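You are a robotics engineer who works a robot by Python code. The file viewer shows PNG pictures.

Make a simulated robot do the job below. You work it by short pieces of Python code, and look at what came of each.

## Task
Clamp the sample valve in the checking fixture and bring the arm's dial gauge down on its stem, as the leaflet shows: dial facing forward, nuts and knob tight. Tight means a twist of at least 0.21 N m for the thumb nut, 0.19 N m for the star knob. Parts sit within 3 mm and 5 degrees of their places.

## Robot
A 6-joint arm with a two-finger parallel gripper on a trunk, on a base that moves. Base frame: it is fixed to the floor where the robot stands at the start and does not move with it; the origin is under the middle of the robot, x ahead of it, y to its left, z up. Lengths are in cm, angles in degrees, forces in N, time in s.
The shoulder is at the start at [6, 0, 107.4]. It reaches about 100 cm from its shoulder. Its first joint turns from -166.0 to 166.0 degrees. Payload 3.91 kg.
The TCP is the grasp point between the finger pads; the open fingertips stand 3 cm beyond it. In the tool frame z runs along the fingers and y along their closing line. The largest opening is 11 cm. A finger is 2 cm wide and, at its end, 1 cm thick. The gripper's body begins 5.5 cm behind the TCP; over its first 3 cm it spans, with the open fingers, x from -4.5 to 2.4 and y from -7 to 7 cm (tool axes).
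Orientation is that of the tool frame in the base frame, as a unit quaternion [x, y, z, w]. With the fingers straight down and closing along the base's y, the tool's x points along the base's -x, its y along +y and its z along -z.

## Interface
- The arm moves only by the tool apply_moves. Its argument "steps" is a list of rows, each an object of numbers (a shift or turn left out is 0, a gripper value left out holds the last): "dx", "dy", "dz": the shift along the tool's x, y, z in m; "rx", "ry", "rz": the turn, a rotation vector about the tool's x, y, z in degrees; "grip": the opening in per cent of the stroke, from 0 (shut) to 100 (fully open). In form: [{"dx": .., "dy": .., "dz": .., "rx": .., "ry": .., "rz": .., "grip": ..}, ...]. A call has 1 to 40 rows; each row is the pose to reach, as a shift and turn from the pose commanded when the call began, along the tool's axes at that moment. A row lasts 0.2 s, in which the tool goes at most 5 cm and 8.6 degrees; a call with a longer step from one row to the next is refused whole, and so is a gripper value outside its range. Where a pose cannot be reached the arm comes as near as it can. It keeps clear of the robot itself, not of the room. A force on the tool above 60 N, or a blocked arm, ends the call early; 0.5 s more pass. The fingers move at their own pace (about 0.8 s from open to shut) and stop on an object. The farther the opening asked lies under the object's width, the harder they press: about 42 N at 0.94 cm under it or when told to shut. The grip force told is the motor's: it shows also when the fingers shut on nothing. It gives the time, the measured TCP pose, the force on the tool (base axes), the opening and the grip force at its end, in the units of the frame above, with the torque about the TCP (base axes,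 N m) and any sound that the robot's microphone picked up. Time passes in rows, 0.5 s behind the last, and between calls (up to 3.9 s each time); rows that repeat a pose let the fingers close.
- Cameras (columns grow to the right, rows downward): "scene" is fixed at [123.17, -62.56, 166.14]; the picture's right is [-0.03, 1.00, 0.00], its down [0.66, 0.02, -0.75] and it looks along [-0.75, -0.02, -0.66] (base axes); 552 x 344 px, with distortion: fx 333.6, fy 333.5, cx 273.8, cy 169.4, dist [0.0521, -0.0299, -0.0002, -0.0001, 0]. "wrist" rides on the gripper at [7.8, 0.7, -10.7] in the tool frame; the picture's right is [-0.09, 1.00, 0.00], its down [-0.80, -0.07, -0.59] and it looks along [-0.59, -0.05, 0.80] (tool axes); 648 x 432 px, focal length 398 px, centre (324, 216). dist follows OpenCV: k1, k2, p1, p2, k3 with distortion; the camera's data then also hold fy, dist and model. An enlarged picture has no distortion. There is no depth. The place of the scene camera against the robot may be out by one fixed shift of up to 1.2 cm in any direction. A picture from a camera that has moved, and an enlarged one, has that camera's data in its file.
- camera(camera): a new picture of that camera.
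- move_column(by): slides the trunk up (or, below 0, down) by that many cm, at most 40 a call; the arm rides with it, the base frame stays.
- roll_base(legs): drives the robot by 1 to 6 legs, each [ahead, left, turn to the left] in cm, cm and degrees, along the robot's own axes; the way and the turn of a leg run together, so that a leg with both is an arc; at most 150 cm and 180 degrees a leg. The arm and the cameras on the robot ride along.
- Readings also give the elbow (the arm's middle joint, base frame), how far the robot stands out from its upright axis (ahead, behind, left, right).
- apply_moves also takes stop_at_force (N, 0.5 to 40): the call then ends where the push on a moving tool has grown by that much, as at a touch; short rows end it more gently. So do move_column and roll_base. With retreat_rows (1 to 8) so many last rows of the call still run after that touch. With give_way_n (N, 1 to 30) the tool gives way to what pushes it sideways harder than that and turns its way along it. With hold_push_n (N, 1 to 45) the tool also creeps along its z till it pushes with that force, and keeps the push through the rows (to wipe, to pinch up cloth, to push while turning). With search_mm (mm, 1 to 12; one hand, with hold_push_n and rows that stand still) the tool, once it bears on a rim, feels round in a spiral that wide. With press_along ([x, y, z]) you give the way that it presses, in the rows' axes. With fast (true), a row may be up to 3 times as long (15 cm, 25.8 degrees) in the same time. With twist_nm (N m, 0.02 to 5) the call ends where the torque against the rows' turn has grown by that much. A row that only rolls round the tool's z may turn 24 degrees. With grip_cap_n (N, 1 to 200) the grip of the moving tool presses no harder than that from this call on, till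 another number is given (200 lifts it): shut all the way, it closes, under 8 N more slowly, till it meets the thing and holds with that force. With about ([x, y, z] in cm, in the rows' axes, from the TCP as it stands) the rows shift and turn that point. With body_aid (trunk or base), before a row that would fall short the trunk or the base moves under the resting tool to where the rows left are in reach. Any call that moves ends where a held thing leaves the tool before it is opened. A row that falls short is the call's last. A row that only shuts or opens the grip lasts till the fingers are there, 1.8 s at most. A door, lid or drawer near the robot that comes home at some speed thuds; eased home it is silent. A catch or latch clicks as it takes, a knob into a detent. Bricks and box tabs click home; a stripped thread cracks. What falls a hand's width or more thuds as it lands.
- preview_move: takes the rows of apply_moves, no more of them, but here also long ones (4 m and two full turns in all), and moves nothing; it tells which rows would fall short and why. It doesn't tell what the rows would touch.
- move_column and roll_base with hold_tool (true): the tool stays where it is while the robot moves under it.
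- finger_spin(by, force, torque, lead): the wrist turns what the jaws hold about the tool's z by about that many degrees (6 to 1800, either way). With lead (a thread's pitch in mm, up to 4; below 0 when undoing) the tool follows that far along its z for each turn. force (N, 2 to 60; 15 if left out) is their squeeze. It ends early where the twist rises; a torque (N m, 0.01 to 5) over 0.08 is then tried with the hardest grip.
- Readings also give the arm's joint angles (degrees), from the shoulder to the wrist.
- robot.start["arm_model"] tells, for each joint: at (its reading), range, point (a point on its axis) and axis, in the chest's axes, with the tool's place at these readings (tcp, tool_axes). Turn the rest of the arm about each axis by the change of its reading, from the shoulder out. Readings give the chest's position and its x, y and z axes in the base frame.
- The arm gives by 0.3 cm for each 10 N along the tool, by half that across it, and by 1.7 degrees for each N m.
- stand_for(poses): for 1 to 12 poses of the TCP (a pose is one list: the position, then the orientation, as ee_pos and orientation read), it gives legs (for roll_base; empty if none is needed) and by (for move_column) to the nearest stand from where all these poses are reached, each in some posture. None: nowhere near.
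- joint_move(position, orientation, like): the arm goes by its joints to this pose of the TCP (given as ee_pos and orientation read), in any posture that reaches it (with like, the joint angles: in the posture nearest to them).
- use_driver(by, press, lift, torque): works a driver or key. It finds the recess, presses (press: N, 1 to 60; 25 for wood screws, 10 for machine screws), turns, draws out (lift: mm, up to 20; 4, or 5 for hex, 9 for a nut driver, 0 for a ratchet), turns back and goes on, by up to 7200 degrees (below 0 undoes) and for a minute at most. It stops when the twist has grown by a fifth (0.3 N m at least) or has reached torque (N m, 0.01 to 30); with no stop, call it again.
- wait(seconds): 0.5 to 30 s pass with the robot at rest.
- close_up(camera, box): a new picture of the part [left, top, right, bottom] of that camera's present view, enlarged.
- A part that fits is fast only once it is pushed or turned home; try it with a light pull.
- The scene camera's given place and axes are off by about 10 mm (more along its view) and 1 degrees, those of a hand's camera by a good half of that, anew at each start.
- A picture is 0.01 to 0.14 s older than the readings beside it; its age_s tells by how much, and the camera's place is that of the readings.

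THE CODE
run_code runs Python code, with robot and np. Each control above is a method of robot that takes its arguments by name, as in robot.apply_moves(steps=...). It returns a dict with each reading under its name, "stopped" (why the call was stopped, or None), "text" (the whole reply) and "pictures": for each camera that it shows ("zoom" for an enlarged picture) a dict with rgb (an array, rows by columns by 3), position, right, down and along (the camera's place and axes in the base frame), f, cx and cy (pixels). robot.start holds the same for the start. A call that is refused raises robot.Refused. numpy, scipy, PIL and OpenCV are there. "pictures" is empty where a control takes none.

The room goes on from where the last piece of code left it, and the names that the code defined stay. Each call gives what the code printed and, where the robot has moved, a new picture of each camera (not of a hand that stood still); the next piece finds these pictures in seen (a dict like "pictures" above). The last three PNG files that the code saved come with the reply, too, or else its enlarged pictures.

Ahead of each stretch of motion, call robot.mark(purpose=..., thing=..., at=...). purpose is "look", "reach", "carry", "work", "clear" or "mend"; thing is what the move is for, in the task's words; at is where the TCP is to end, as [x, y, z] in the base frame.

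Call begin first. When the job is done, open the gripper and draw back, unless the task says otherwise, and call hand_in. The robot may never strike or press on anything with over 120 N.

Request:
begin()

```text
The code runs in /workdir/runs/start0.
time_s: 0.0
ee_pos: [-6.22, -43.21, 122.22]
orientation: [0.001, 1.0, 0.0, 0.0]
contact_force: [-0.2, -1.0, 0.1]
wrist_torque: [-0.02, -0.01, 0.01]
grip_width: 11.01
finger_force: 0.1
joint angles: [97.4, 18.1, 0.0, 75.3, 0.0, 86.5, -97.3]
elbow: [4.96, -8.63, 150.03]
trunk travel left (down, up): [-48.9, 5.1]
robot x, y, heading: [0.23, -0.01, -0.1]
stands out: [28.0, 28.0, 28.0, 50.2]
chest position: [-0.13, -0.13, 107.4]
chest axes: [[1.0, 0.0, 0.0008], [0.0, 1.0, 0.0013], [-0.0008, -0.0013, 1.0]]
at 0 s; pictures: scene, wrist
```

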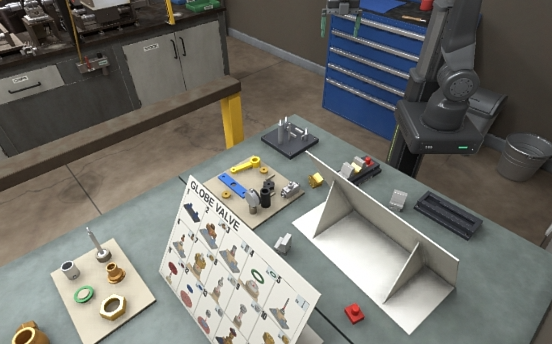

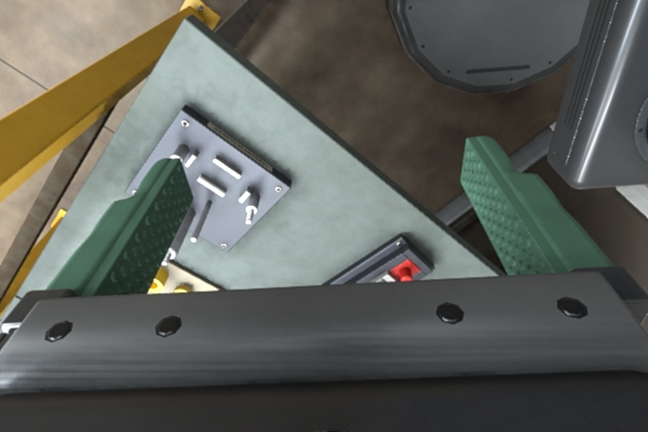

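```python
print(robot.start.keys())
print(robot.start['arm_model'])
for k,v in robot.start['pictures'].items():
    print(k,{a:b for a,b in v.items() if a!='rgb'})
from PIL import Image
def sv(p,name,scale=1):
    im=Image.fromarray(np.asarray(p['rgb']).astype(np.uint8))
    if scale!=1: im=im.resize((int(im.width*scale),int(im.height*scale)),Image.LANCZOS)
    im.save(name)
r=robot.close_up(camera='scene',box=[190,100,340,220]); sv(r['pictures']['zoom'],'a.png'); print(r['text'], r['pictures']['zoom']['rgb'].shape)
r=robot.close_up(camera='scene',box=[300,130,490,260]); sv(r['pictures']['zoom'],'b.png')
r=robot.close_up(camera='scene',box=[140,170,340,344]); sv(r['pictures']['zoom'],'c.png')
```

```text
dict_keys(['stopped', 'text', 'time_s', 'ee_pos', 'orientation', 'contact_force', 'wrist_torque', 'grip_width', 'finger_force', 'joint angles', 'elbow', 'trunk travel left (down, up)', 'robot x, y, heading', 'stands out', 'chest position', 'chest axes', 'pictures', 'arm_model'])
{'at': [97.39, 18.13, 0.0, 75.31, 0.0, 86.54, -97.34], 'range': [[-164.0, 164.0], [-84.0, 118.0], [0.0, 0.0], [2.0, 152.0], [-164.0, 164.0], [-115.0, 115.0], [-172.0, 172.0]], 'point': [[6.07, 0.11, -17.99], [6.08, 0.14, 0.01], [5.58, -3.83, 12.27], [5.0, -8.37, 42.44], [3.56, -19.48, 36.77], [-6.04, -42.88, 35.35], [-6.05, -42.89, 28.35]], 'axis': [[-0.0008, -0.0013, -1.0], [0.9917, -0.1287, -0.0006], [0.0, 0.0, 0.0], [0.9917, -0.1287, -0.0006], [-0.1285, -0.99, -0.0585], [0.9917, -0.1287, -0.0006], [-0.0009, -0.0017, -1.0]], 'slides': [False, False, False, False, False, False, False], 'tcp': [-6.06, -42.91, 14.85], 'tool_axes': [[-1.0, 0.001, 0.0009], [0.001, 1.0, -0.0017], [-0.0009, -0.0017, -1.0]]}
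scene {'position': array([123.17, -62.56, 166.14]), 'right': array([-0.0309,  0.9995,  0.    ]), 'down': array([ 0.6564,  0.0203, -0.7542]), 'along': array([-0.7538, -0.0233, -0.6567]), 'f': 333.6, 'cx': 273.8, 'cy': 169.4, 'fy': 333.5, 'dist': array([ 0.0521, -0.0299, -0.0002, -0.0001,  0.    ]), 'model': 'radial', 'age_s': 0.074}
wrist {'position': array([-14.15, -42.51, 132.74]), 'right': array([8.970e-02, 9.959e-01, 6.000e-04]), 'down': array([ 0.7999, -0.0724,  0.5957]), 'along': array([ 0.5934, -0.0529, -0.8033]), 'f': 398.5, 'cx': 324.0, 'cy': 216.0, 'age_s': 0.02}
2.89 times; it has an f, cx and cy of its own (347, 552, 3)
at 0 s; pictures: a.png, b.png, c.png
```

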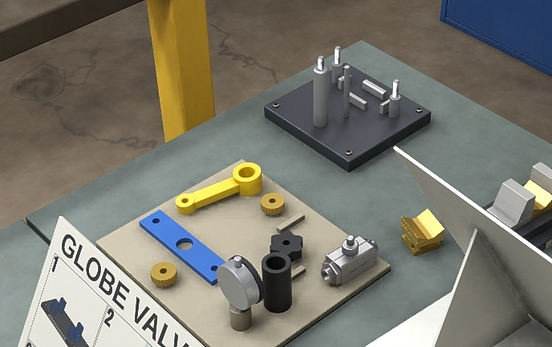

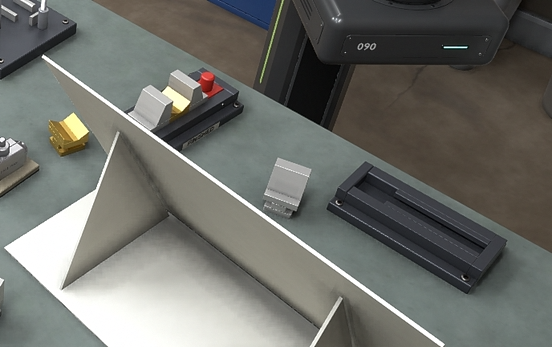

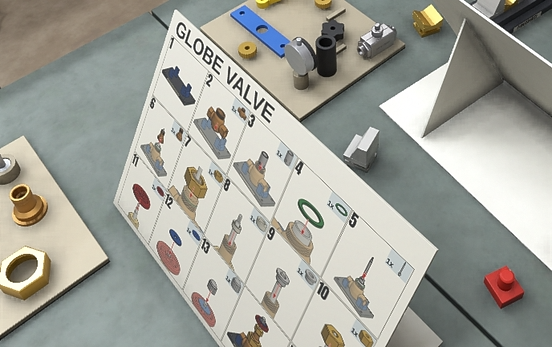

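```python
r=robot.close_up(camera='scene',box=[245,105,337,163]); sv(r['pictures']['zoom'],'a.png',2); print(r['text'], r['pictures']['zoom']['rgb'].shape); Zfix=r['pictures']['zoom']
r=robot.close_up(camera='scene',box=[205,145,320,220]); sv(r['pictures']['zoom'],'b.png',2); Ztray=r['pictures']['zoom']
r=robot.camera(camera='scene'); sv(r['pictures']['scene'],'c.png',2.5); S0=r['pictures']['scene']
```

```text
5.99 times; it has an f, cx and cy of its own (347, 552, 3)
at 0 s; pictures: a.png, b.png, c.png
```

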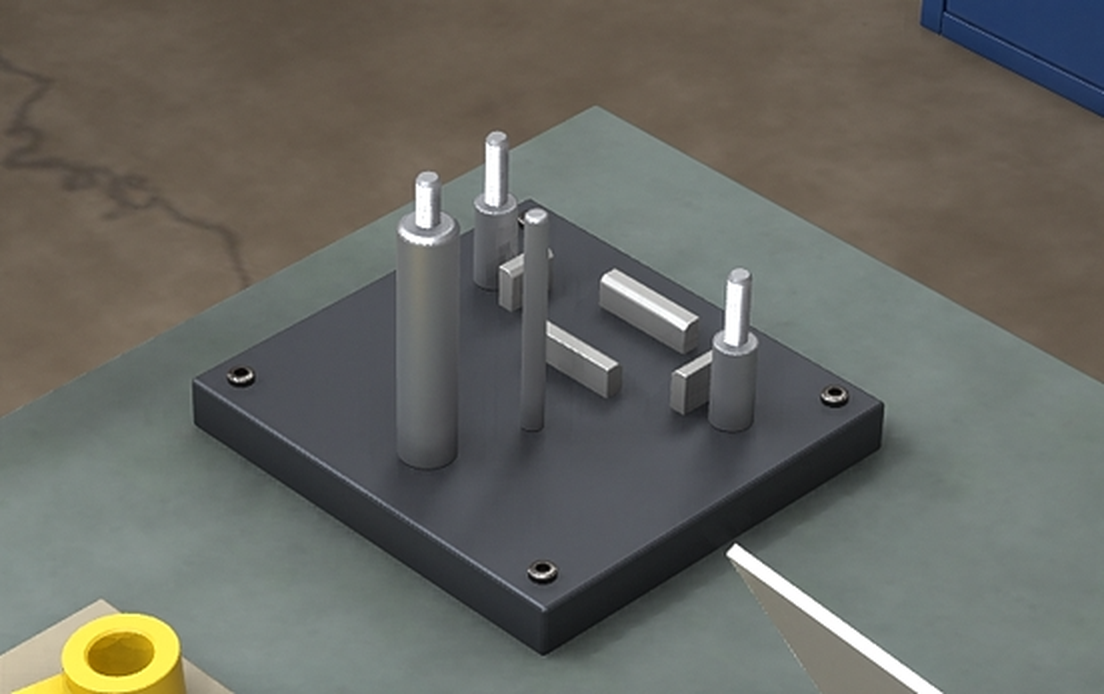

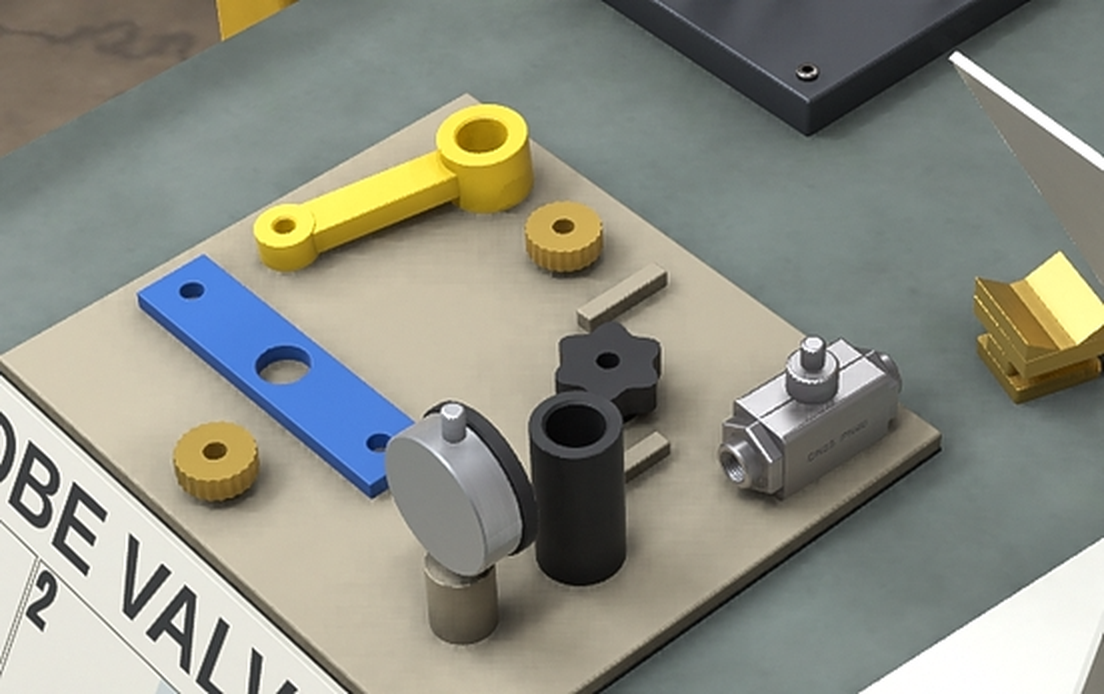

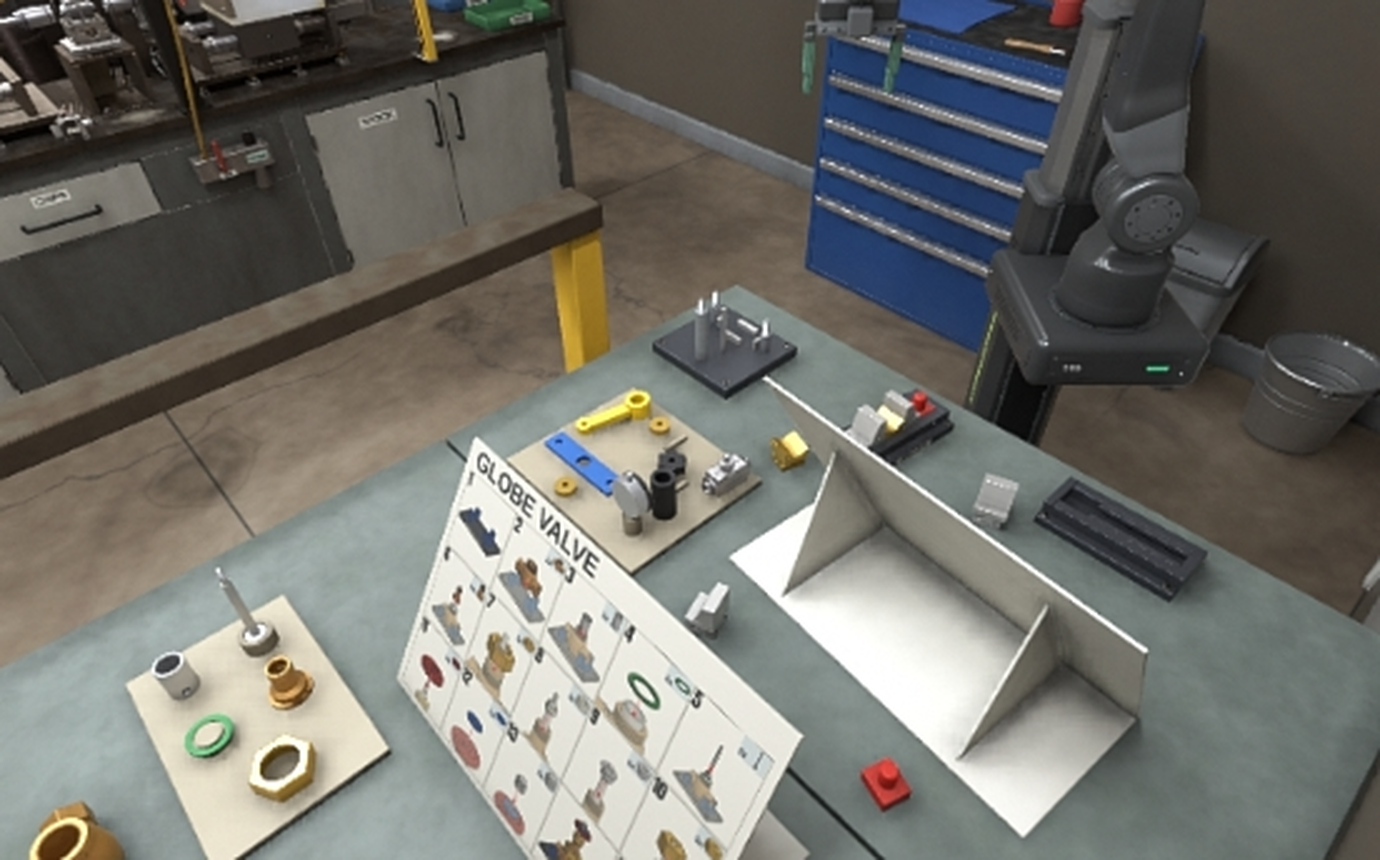

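```python
import cv2
from scipy.spatial.transform import Rotation as Rot
np.set_printoptions(precision=2,suppress=True,linewidth=160)
def ray(p,u,v):
    x=(u-p['cx'])/p['f']; y=(v-p['cy'])/p.get('fy',p['f'])
    if 'dist' in p and p['dist'] is not None and np.any(p['dist']):
        K=np.eye(3); q=cv2.undistortPoints(np.array([[[x,y]]],float),K,np.array(p['dist'],float))[0,0]; x,y=q
    d=np.array(p['along'])+x*np.array(p['right'])+y*np.array(p['down'])
    return np.array(p['position'],float),d/np.linalg.norm(d)
def onz(p,u,v,z):
    o,d=ray(p,u,v); return o+d*(z-o[2])/d[2]
def tri(obs):
    A=np.zeros((3,3));b=np.zeros(3);rs=[ray(*o) for o in obs]
    for o,d in rs:
        M=np.eye(3)-np.outer(d,d);A+=M;b+=M@o
    X=np.linalg.solve(A,b)
    return X,[float(np.linalg.norm(np.cross(X-o,d))) for o,d in rs]
def proj(p,X):
    d=np.array(X,float)-p['position']; z=d@p['along']; x=d@p['right']/z; y=d@p['down']/z
    if 'dist' in p and p['dist'] is not None and np.any(p['dist']):
        k=p['dist']; r2=x*x+y*y; s=1+k[0]*r2+k[1]*r2*r2; x*=s;y*=s
    return np.array([p['cx']+p['f']*x,p['cy']+p.get('fy',p['f'])*y])
r=robot.close_up(camera='wrist',box=[110,90,350,300]); W0z=r['pictures']['zoom']; sv(W0z,'a.png',2); print(r['text'],W0z['rgb'].shape,{a:b for a,b in W0z.items() if a!='rgb'})
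W0=robot.start['pictures']['wrist']
print({a:b for a,b in Zfix.items() if a!='rgb'})
print(tri([(Zfix,834/2,394/2),(W0,279,188)]))
print(tri([(Zfix,542/2,571/2),(W0,224,244)]))
print(tri([(Zfix,595/2,106/2),(W0,187,17)]))
```

```text
2.06 times; it has an f, cx and cy of its own (432, 648, 3) {'position': array([-14.15, -42.51, 132.74]), 'right': array([0.09, 1.  , 0.  ]), 'down': array([ 0.8 , -0.07,  0.6 ]), 'along': array([ 0.59, -0.05, -0.8 ]), 'f': 819.9, 'cx': 517.4, 'cy': 259.2, 'age_s': 0.02}
{'position': array([123.17, -62.56, 166.14]), 'right': array([-0.03,  1.  ,  0.  ]), 'down': array([ 0.66,  0.02, -0.75]), 'along': array([-0.75, -0.02, -0.66]), 'f': 1998.6, 'cx': 173.1, 'cy': 385.0, 'age_s': 0.074}
(array([ 13.79, -50.31,  88.07]), [0.6696104668542394, 0.6696104668542431])
(array([ 22.98, -60.05,  87.66]), [0.6524913464755914, 0.6524913464755975])
(array([ -7.2 , -57.45,  86.13]), [0.25917649360361666, 0.2591764936036185])
at 0 s; pictures: a.png
```

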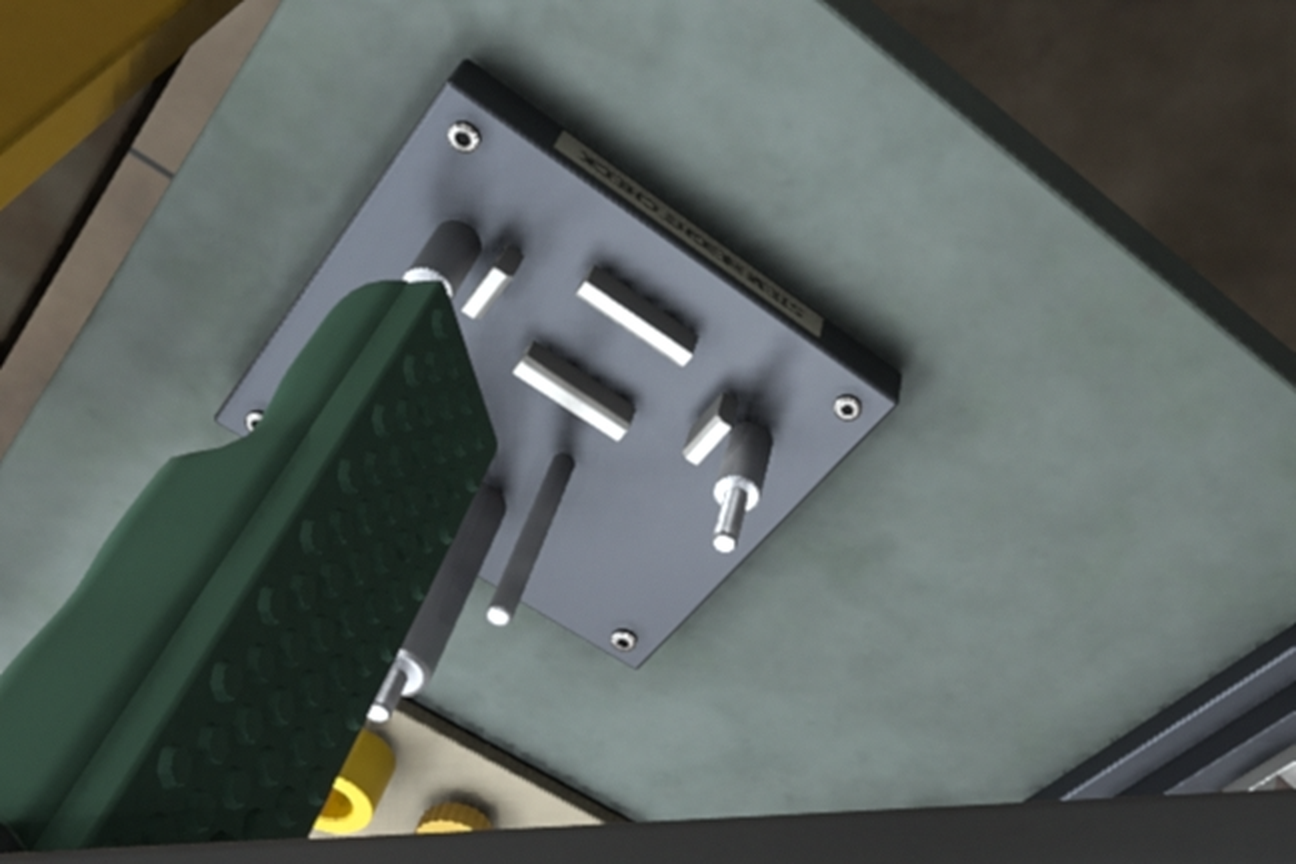

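```python
def S(u,v,z): return onz(S0,u/2.5,v/2.5,z)
print('stand base',S(731,555,86.3),S(1024,836,86.3),S(1135,718,86.3))
print('table edge',S(735,287,86),S(1380,630,86),S(0,680,86))
print('tray',S(632,391,86.5),S(761,482,86.5),S(632,570,86.5),S(508,460,86.5))
for z in (100,105,108,110): print('stand top',z,S(765,378,z),S(1147,651,z))
for z in (100,105,110,115): print('globe top',z,S(478,438,z),S(803,738,z))
for n,(u,v,z) in dict(valve=(815,415,89),strap=(283,365,87),nut1=(563,226,87.5),nut2=(215,450,87.5),sleeve=(577,420,93),knob=(607,360,89),armbig=(482,133,89),armsmall=(283,225,88),gauge=(462,625,86.5)).items():
    print(n,onz(Ztray,u/2,v/2,z))
for n,(fu,fv,wu,wv) in dict(post=(428,178,378,713),pin=(535,215,497,615),stud=(740,274,723,543),s1=(834,394,846,407),s2=(542,571,623,639)).items():
    print(n,tri([(Zfix,fu/2,fv/2),(W0z,wu/2,wv/2)]))
print(robot.start['text'])
```

```text
stand base [ 56.03 -58.9   86.3 ] [ 88.37 -32.37  86.3 ] [ 76.09 -17.8   86.3 ]
table edge [ -6.48 -57.48  86.  ] [64.01 13.55 86.  ] [  74.99 -136.88   86.  ]
tray [ 24.47 -73.6   86.5 ] [ 43.42 -54.73  86.5 ] [ 58.9  -70.89  86.5 ] [ 40.19 -89.52  86.5 ]
stand top 100 [ 38.01 -54.82 100.  ] [ 77.45 -21.91 100.  ]
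stand top 105 [ 44.45 -55.41 105.  ] [ 80.9  -24.98 105.  ]
stand top 108 [ 48.31 -55.76 108.  ] [ 82.98 -26.82 108.  ]
stand top 110 [ 50.89 -55.99 110.  ] [ 84.36 -28.05 110.  ]
globe top 100 [ 50.61 -89.19 100.  ] [ 87.09 -53.74 100.  ]
globe top 105 [ 56.1  -87.17 105.  ] [ 89.81 -54.4  105.  ]
globe top 110 [ 61.58 -85.16 110.  ] [ 92.54 -55.07 110.  ]
globe top 115 [ 67.07 -83.15 115.  ] [ 95.27 -55.74 115.  ]
valve [ 44.69 -59.32  89.  ]
strap [ 40.63 -78.96  87.  ]
nut1 [ 33.03 -68.95  87.5 ]
nut2 [ 45.62 -80.76  87.5 ]
sleeve [ 49.25 -67.5   93.  ]
knob [ 42.09 -66.84  89.  ]
armbig [ 29.26 -72.32  89.  ]
armsmall [ 33.87 -79.71  88.  ]
gauge [ 52.76 -71.37  86.5 ]
post (array([ 16.58, -63.71,  98.17]), [0.4608962991877165, 0.46089629918771147])
pin (array([ 15.13, -60.35,  95.91]), [0.5154878773556532, 0.5154878773556604])
stud (array([ 14.89, -53.83,  93.59]), [0.6616821062310408, 0.6616821062310329])
s1 (array([ 13.88, -50.38,  88.15]), [0.726381584539602, 0.7263815845395964])
s2 (array([ 23.13, -60.07,  87.78]), [0.6615185774994125, 0.6615185774994354])
time_s: 0.0
ee_pos: [-6.22, -43.21, 122.22]
orientation: [0.001, 1.0, 0.0, 0.0]
contact_force: [-0.2, -1.0, 0.1]
wrist_torque: [-0.02, -0.01, 0.01]
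grip_width: 11.01
finger_force: 0.1
joint angles: [97.4, 18.1, 0.0, 75.3, 0.0, 86.5, -97.3]
elbow: [4.96, -8.63, 150.03]
trunk travel left (down, up): [-48.9, 5.1]
robot x, y, heading: [0.23, -0.01, -0.1]
stands out: [28.0, 28.0, 28.0, 50.2]
chest position: [-0.13, -0.13, 107.4]
chest axes: [[1.0, 0.0, 0.0008], [0.0, 1.0, 0.0013], [-0.0008, -0.0013, 1.0]]
at 0 s; pictures: none, as the robot has not moved
```

```python
c45=np.sqrt(.5)
E1=np.array([c45,-c45,0]);E2=np.array([c45,c45,0]);EZ=np.array([0,0,1.])
def B(X): X=np.asarray(X,float); return np.array([X@E1,X@E2,X[2]])
def W(a,b,z): return a*E1+b*E2+z*EZ
r=robot.close_up(camera='wrist',box=[160,0,648,300]); p=r['pictures']['zoom']
im=(255*(p['rgb']/255.)**0.55).astype(np.uint8); Image.fromarray(im).resize((1296,864),Image.LANCZOS).save('a.png')
r=robot.close_up(camera='scene',box=[370,60,520,200]); p=r['pictures']['zoom'];Zch=p
im=(255*(p['rgb']/255.)**0.7).astype(np.uint8); Image.fromarray(im).resize((im.shape[1]*2,im.shape[0]*2),Image.LANCZOS).save('b.png')
def Rdown(yaw):
    # fingers down; yaw = heading (deg, base) of the tool's -x (the way the wrist camera looks)
    return Rot.from_euler('z',yaw,degrees=True)*Rot.from_quat([0,1,0,0])
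poses=[list(X)+list(Rdown(-45).as_quat()) for X in ([45.6,-80.8,90],[52.8,-71.4,97],[52.8,-71.4,108],[34,-80,90],[13,-59,92],[16.5,-63.7,110])]
print(robot.stand_for(poses=poses)['text'])
for x in (14,17,20):
    for uv in ((1030,385),(1190,385)):
        o,d=ray(S0,uv[0]/2.5,uv[1]/2.5); print(x,o+d*(x-o[0])/d[0])
print('edge',B(onz(W0,187,17,86)),B(onz(W0,500,273,86)),B(onz(W0,10,310,86)))
```

```text
legs: [[15.0, -30.0, 0.0]]
by: -20.0
14 [14.   -9.58 80.87]
14 [14.   15.41 81.42]
17 [ 17.   -11.03  83.21]
17 [17.   13.26 83.75]
20 [ 20.   -12.49  85.56]
20 [20.   11.12 86.08]
edge [ 35.73 -45.95  86.  ] [37.13 11.69 86.  ] [ 98.09 -47.21  86.  ]
at 0 s; pictures: scene, wrist, a.png, b.png
```

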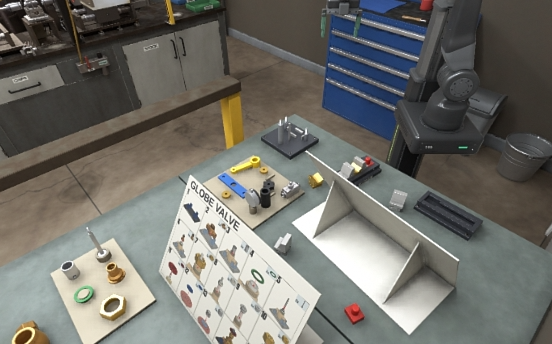

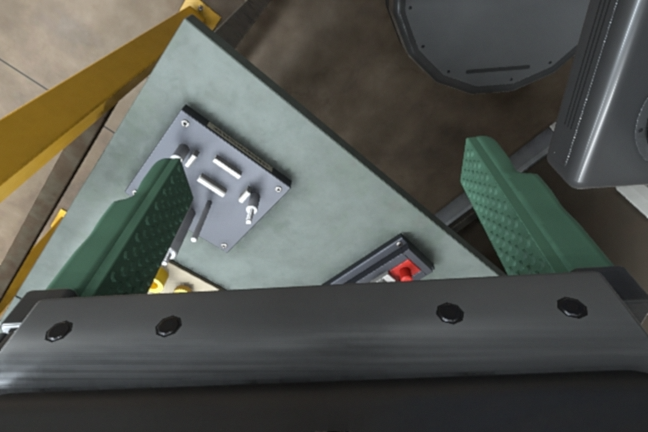

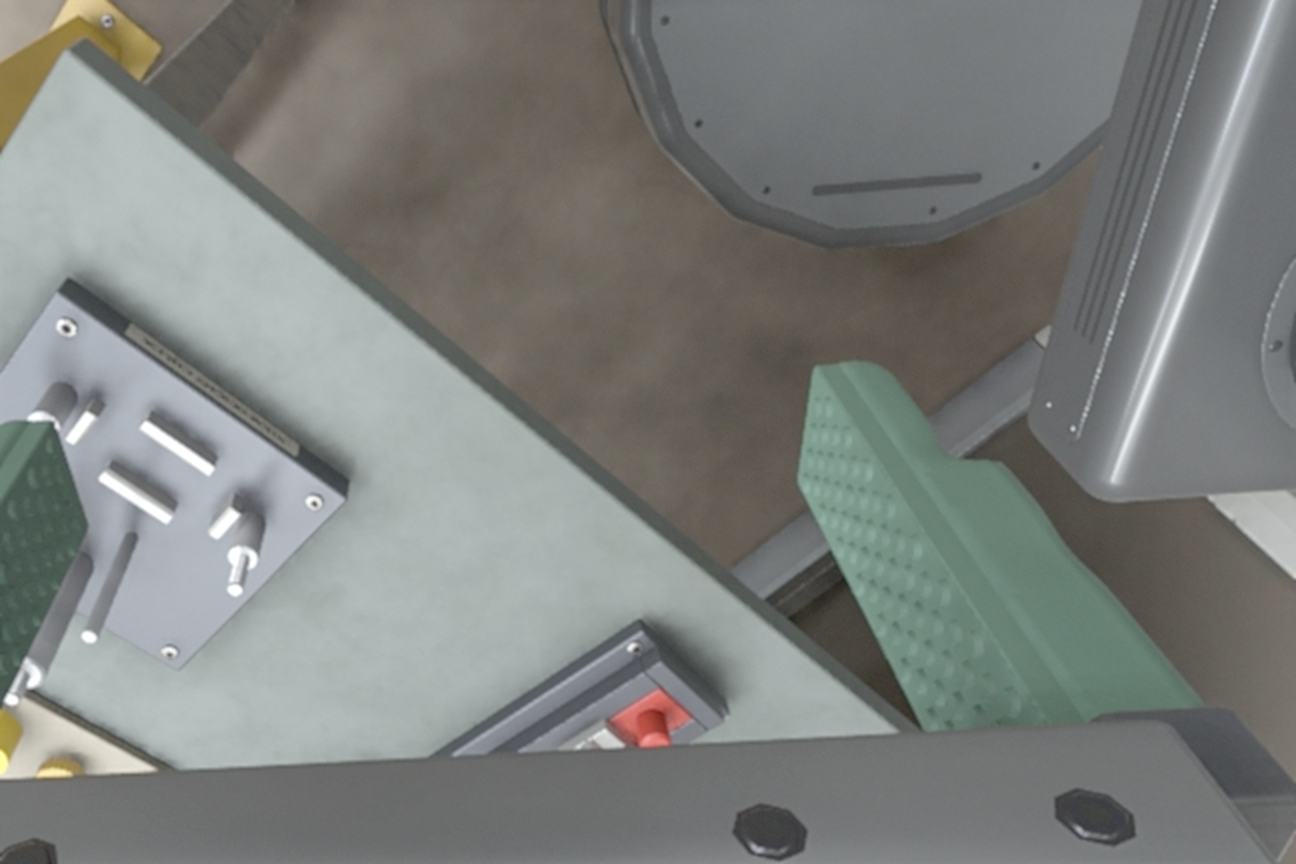

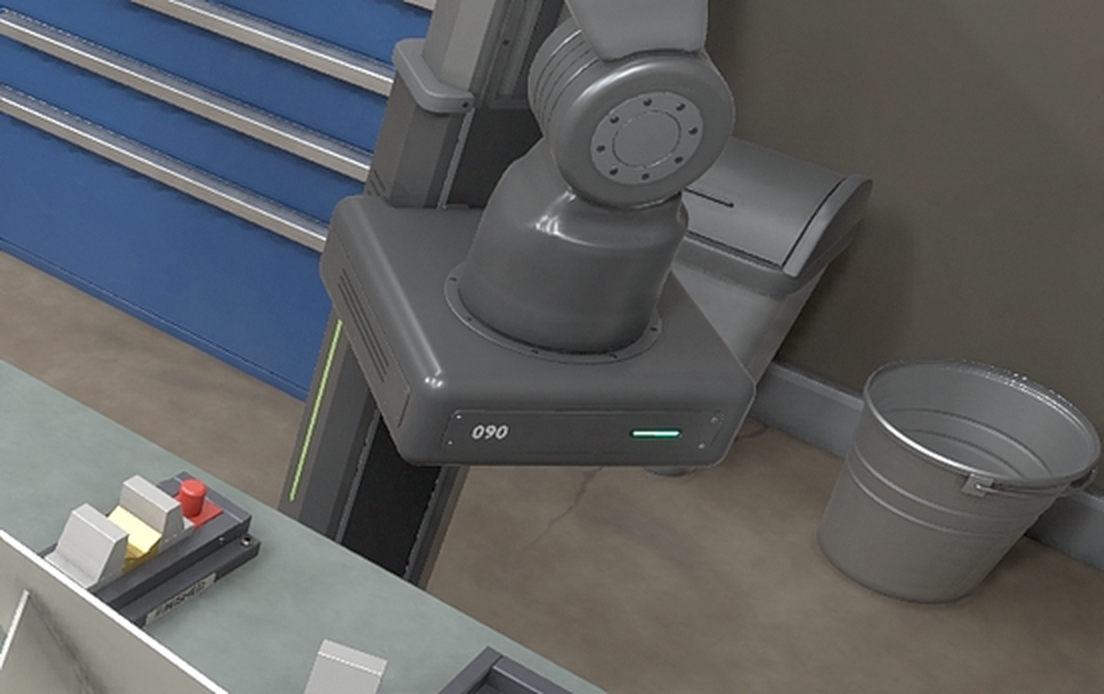

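```python
from scipy.spatial.transform import Slerp
LAST=robot.start
LOG=[]
def cur(): return np.array(LAST['ee_pos'],float),Rot.from_quat(LAST['orientation'])
def brief(r):
    ks=['time_s','ee_pos','orientation','contact_force','wrist_torque','grip_width','finger_force','joint angles','stopped']
    print('; '.join(f"{k}={r.get(k)}" for k in ks)); print('   bench',B(r['ee_pos']))
    known=('time_s','ee_pos','orientation','contact_force','wrist_torque','grip_width','finger_force','joint angles','elbow','trunk travel','robot x','stands out','chest ')
    ex=[l for l in r['text'].split('\n') if not l.startswith(known)]
    if ex: print('   ',' | '.join(ex))
def upd(r,show=True):
    global LAST
    LAST=r; LOG.append({k:v for k,v in r.items() if k!='pictures'})
    if show: brief(r)
    return r
def Rt(yaw,tilt=0,roll=0):
    # yaw: heading of the tool's -x; tilt: fingers lean forward (toward that heading)
    return Rot.from_euler('z',yaw,degrees=True)*Rot.from_euler('y',-tilt,degrees=True)*Rot.from_euler('x',roll,degrees=True)*Rot.from_quat([0,1,0,0])
def plan(wps,v=4.0,w=7.5,blend=2.5,ease=True,start=None,g0=None,minrows=1):
    """wps: list of (pos,Rot or None,grip or None); a rounded path through them, as a list of (pos,Rot,grip)"""
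    p0,R0=start if start else cur()
    P=[p0];Rs=[R0];G=[g0]
    for wp in wps:
        P.append(np.array(wp[0],float)); Rs.append(wp[1] if len(wp)>1 and wp[1] is not None else Rs[-1]); G.append(wp[2] if len(wp)>2 and wp[2] is not None else G[-1])
    L=[max(np.linalg.norm(P[i+1]-P[i])/v,np.degrees((Rs[i].inv()*Rs[i+1]).magnitude())/w,1e-3) for i in range(len(P)-1)]
    T=np.r_[0,np.cumsum(L)]; sl=Slerp(T,Rot.concatenate(Rs)); P=np.array(P)
    def lin(t): return np.array([np.interp(t,T,P[:,k]) for k in range(3)])
    def pos(t):
        for i in range(1,len(P)-1):
            h=min(blend/v,L[i-1]/2,L[i]/2)
            if abs(t-T[i])<h:
                s=(t-T[i]+h)/(2*h); return (1-s)**2*lin(T[i]-h)+2*s*(1-s)*P[i]+s*s*lin(T[i]+h)
        return lin(t)
    if ease:
        n=max(int(np.ceil(T[-1]+1.5)),minrows); sp=np.ones(n)
        if n>=4: sp[0]=0.5; sp[-1]=0.3; sp[-2]=0.7
        elif n>=2: sp[-1]=0.5
        ts=np.cumsum(sp)/sp.sum()*T[-1]
    else:
        n=max(int(np.ceil(T[-1])),minrows); ts=np.arange(1,n+1)/n*T[-1]
    out=[]
    for t in ts:
        t=min(t,T[-1]); i=min(np.searchsorted(T,t-1e-9),len(G)-1)
        out.append((pos(t),sl([t])[0],G[max(i,1)]))
    return out
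def rows(path,start=None):
    p0,R0=start if start else cur(); out=[]
    for p,R,g in path:
        d=R0.inv().apply(p-p0)/100; rv=np.degrees((R0.inv()*R).as_rotvec())
        row=dict(dx=float(d[0]),dy=float(d[1]),dz=float(d[2]),rx=float(rv[0]),ry=float(rv[1]),rz=float(rv[2]))
        if g is not None: row['grip']=float(g)
        out.append(row)
    return out
def go(wps,v=4.0,w=7.5,blend=2.5,ease=True,minrows=1,hold=0,**kw):
    path=plan(wps,v,w,blend,ease,minrows=minrows); path+= [path[-1]]*hold
    return upd(robot.apply_moves(steps=rows(path),**kw))
def prev(wps,**kw):
    print(robot.preview_move(steps=rows(plan(wps,**kw)))['text'])
PICS={}
def wz(name,box=None,save=None,scale=2,rot=False,cam='wrist',gamma=1):
    p=robot.close_up(camera=cam,box=[int(round(b)) for b in box])['pictures']['zoom'] if box is not None else robot.camera(camera=cam)['pictures'][cam]
    p['ee']=cur(); PICS[name]=p
    if save:
        a=p['rgb'] if gamma==1 else (255*(p['rgb']/255.)**gamma)
        im=Image.fromarray(np.asarray(a).astype(np.uint8)); im=im.resize((int(im.width*scale),int(im.height*scale)),Image.LANCZOS)
        if rot: im=im.rotate(180)
        im.save(save)
    return p
W0z['ee']=cur(); PICS['W0z']=W0z
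wz('f0',[160,100,300,260])
A=np.array([30,-20,123.]);RA=Rt(-31,32)
wps=[([12,-36,124],Rt(-15,16)),(A,RA)]
prev(wps)
robot.mark(purpose='look',thing='leaflet',at=list(A))
r=go(wps,blend=12)
wz('leaf',None,'a.png',2,True)
```

```text
every row is in reach
time_s=3.1; ee_pos=[30.01, -19.82, 122.95]; orientation=[0.255, 0.927, -0.072, 0.266]; contact_force=[0.2, -0.3, 0.0]; wrist_torque=[0.0, 0.0, -0.01]; grip_width=11.01; finger_force=0.0; joint angles=[25.4, -15.2, 0.0, 109.5, -3.4, 53.9, 6.7]; stopped=None
   bench [ 35.24   7.21 122.95]
    joints allow a turn about the tool's z of: [160.0, -180.0]
at 3 s; pictures: scene, wrist, a.png
```

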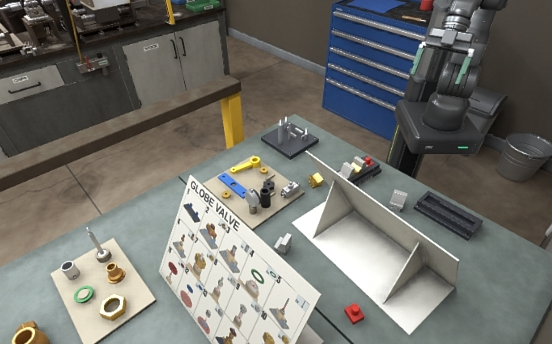

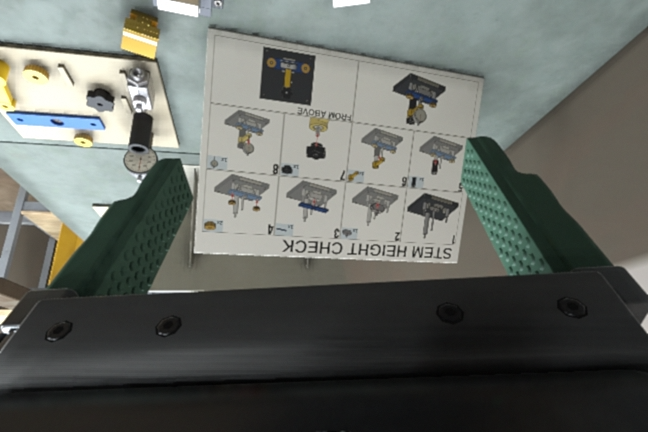

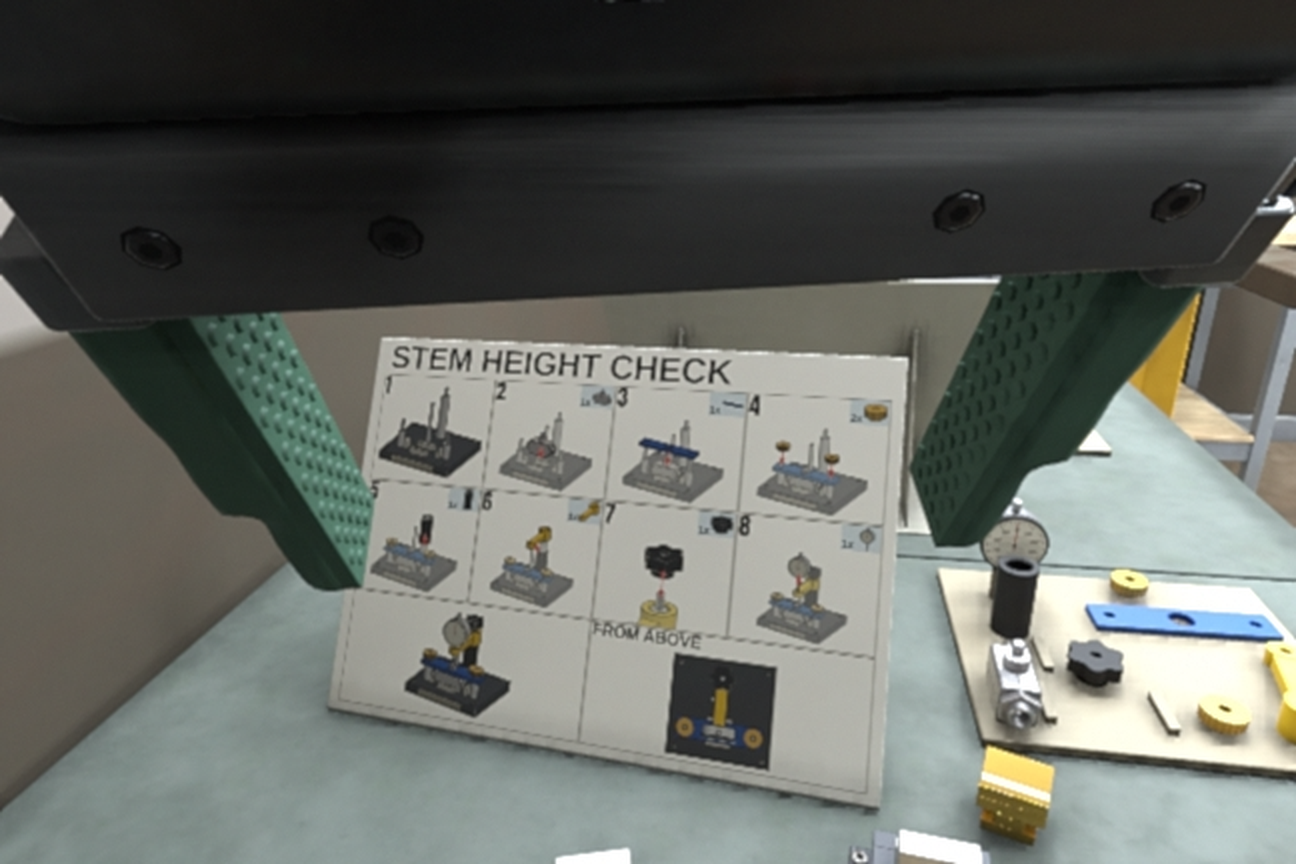

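```python
wz('l1',[335,165,470,255],'a.png',2,True)
wz('l2',[195,160,335,253],'b.png',2,True)
wz('l3',[340,100,475,190],'c.png',2,True)
```

```text
at 3 s; pictures: a.png, b.png, c.png
```

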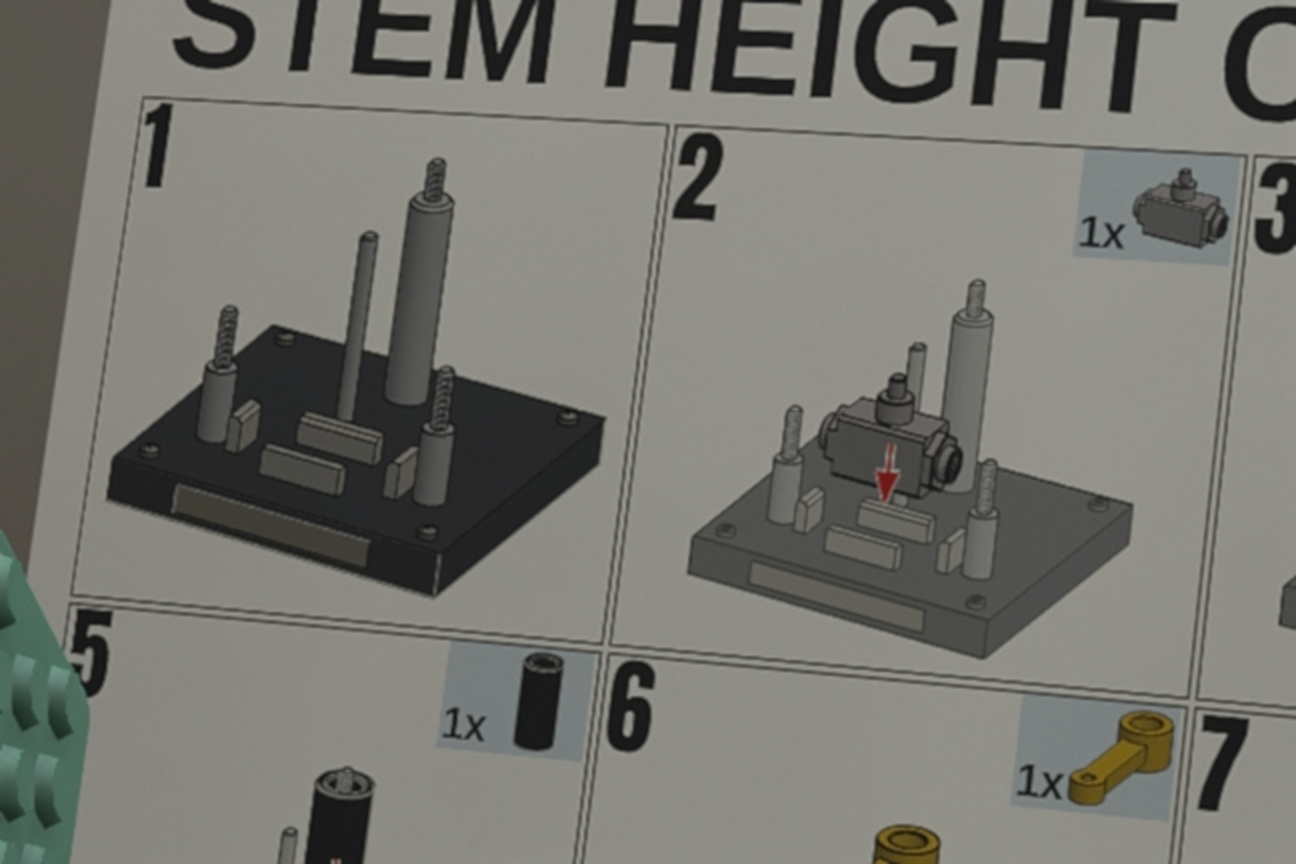

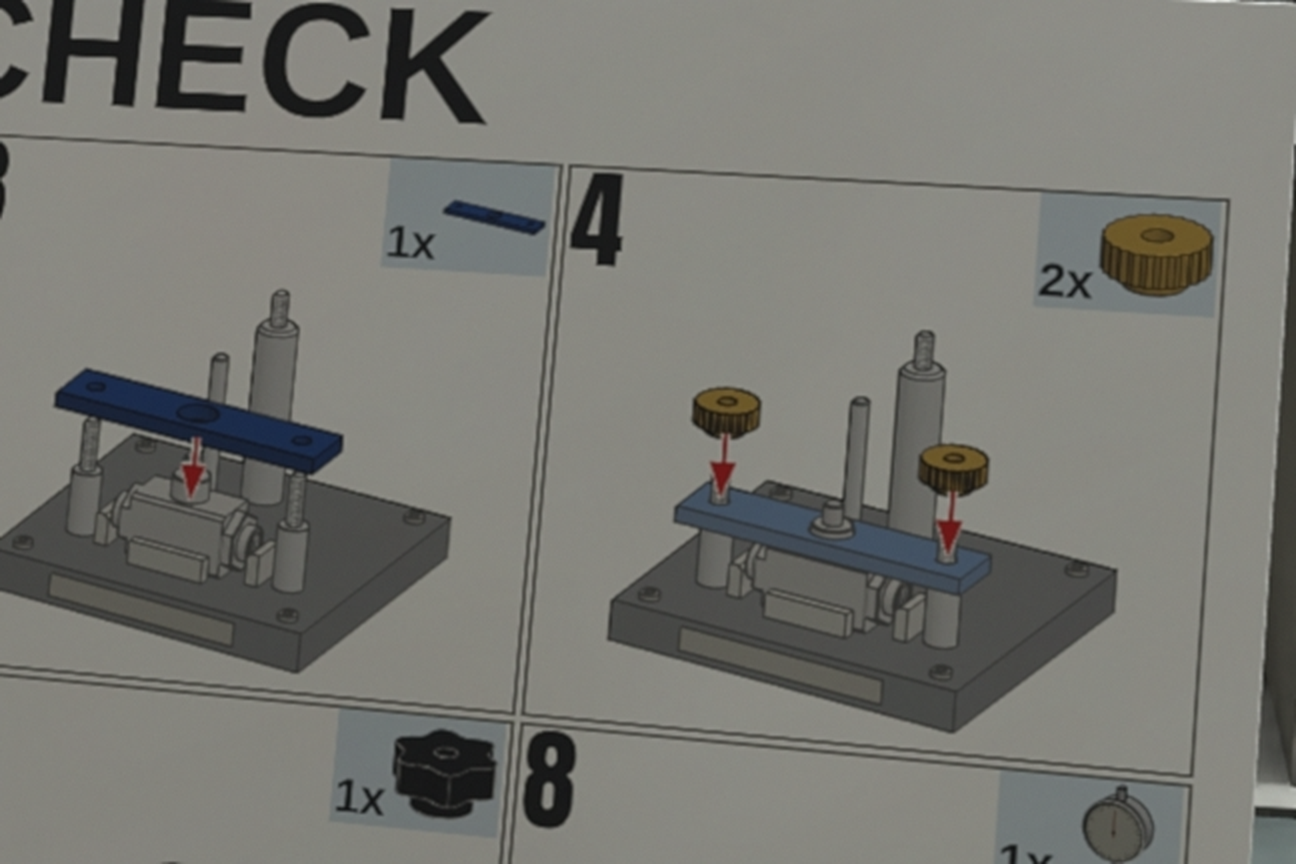

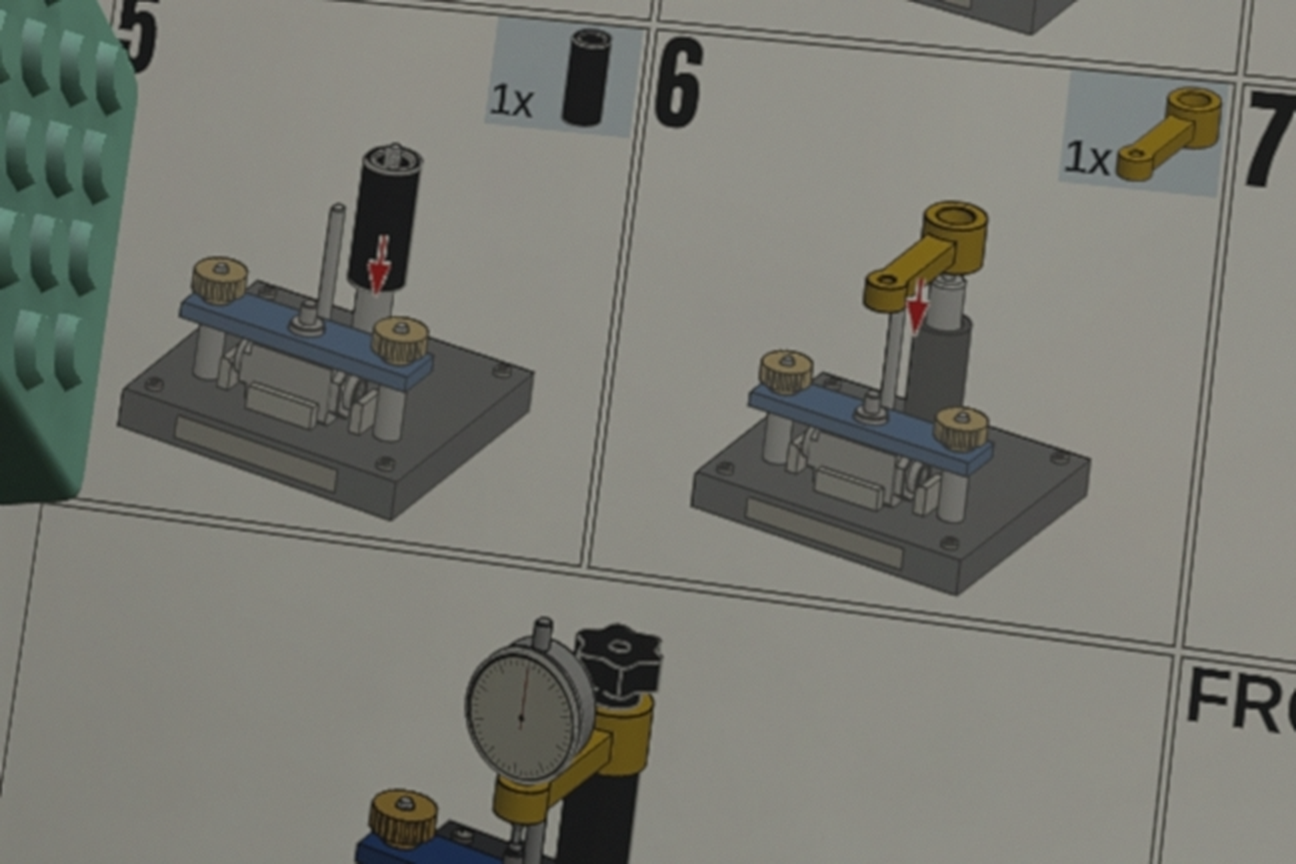

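```python
wz('l4',[205,95,350,190],'a.png',2,True)
wz('l5',[365,62,473,134],'b.png',2,True)
wz('l6',[235,38,343,110],'c.png',2,True)
```

```text
at 3 s; pictures: a.png, b.png, c.png
```

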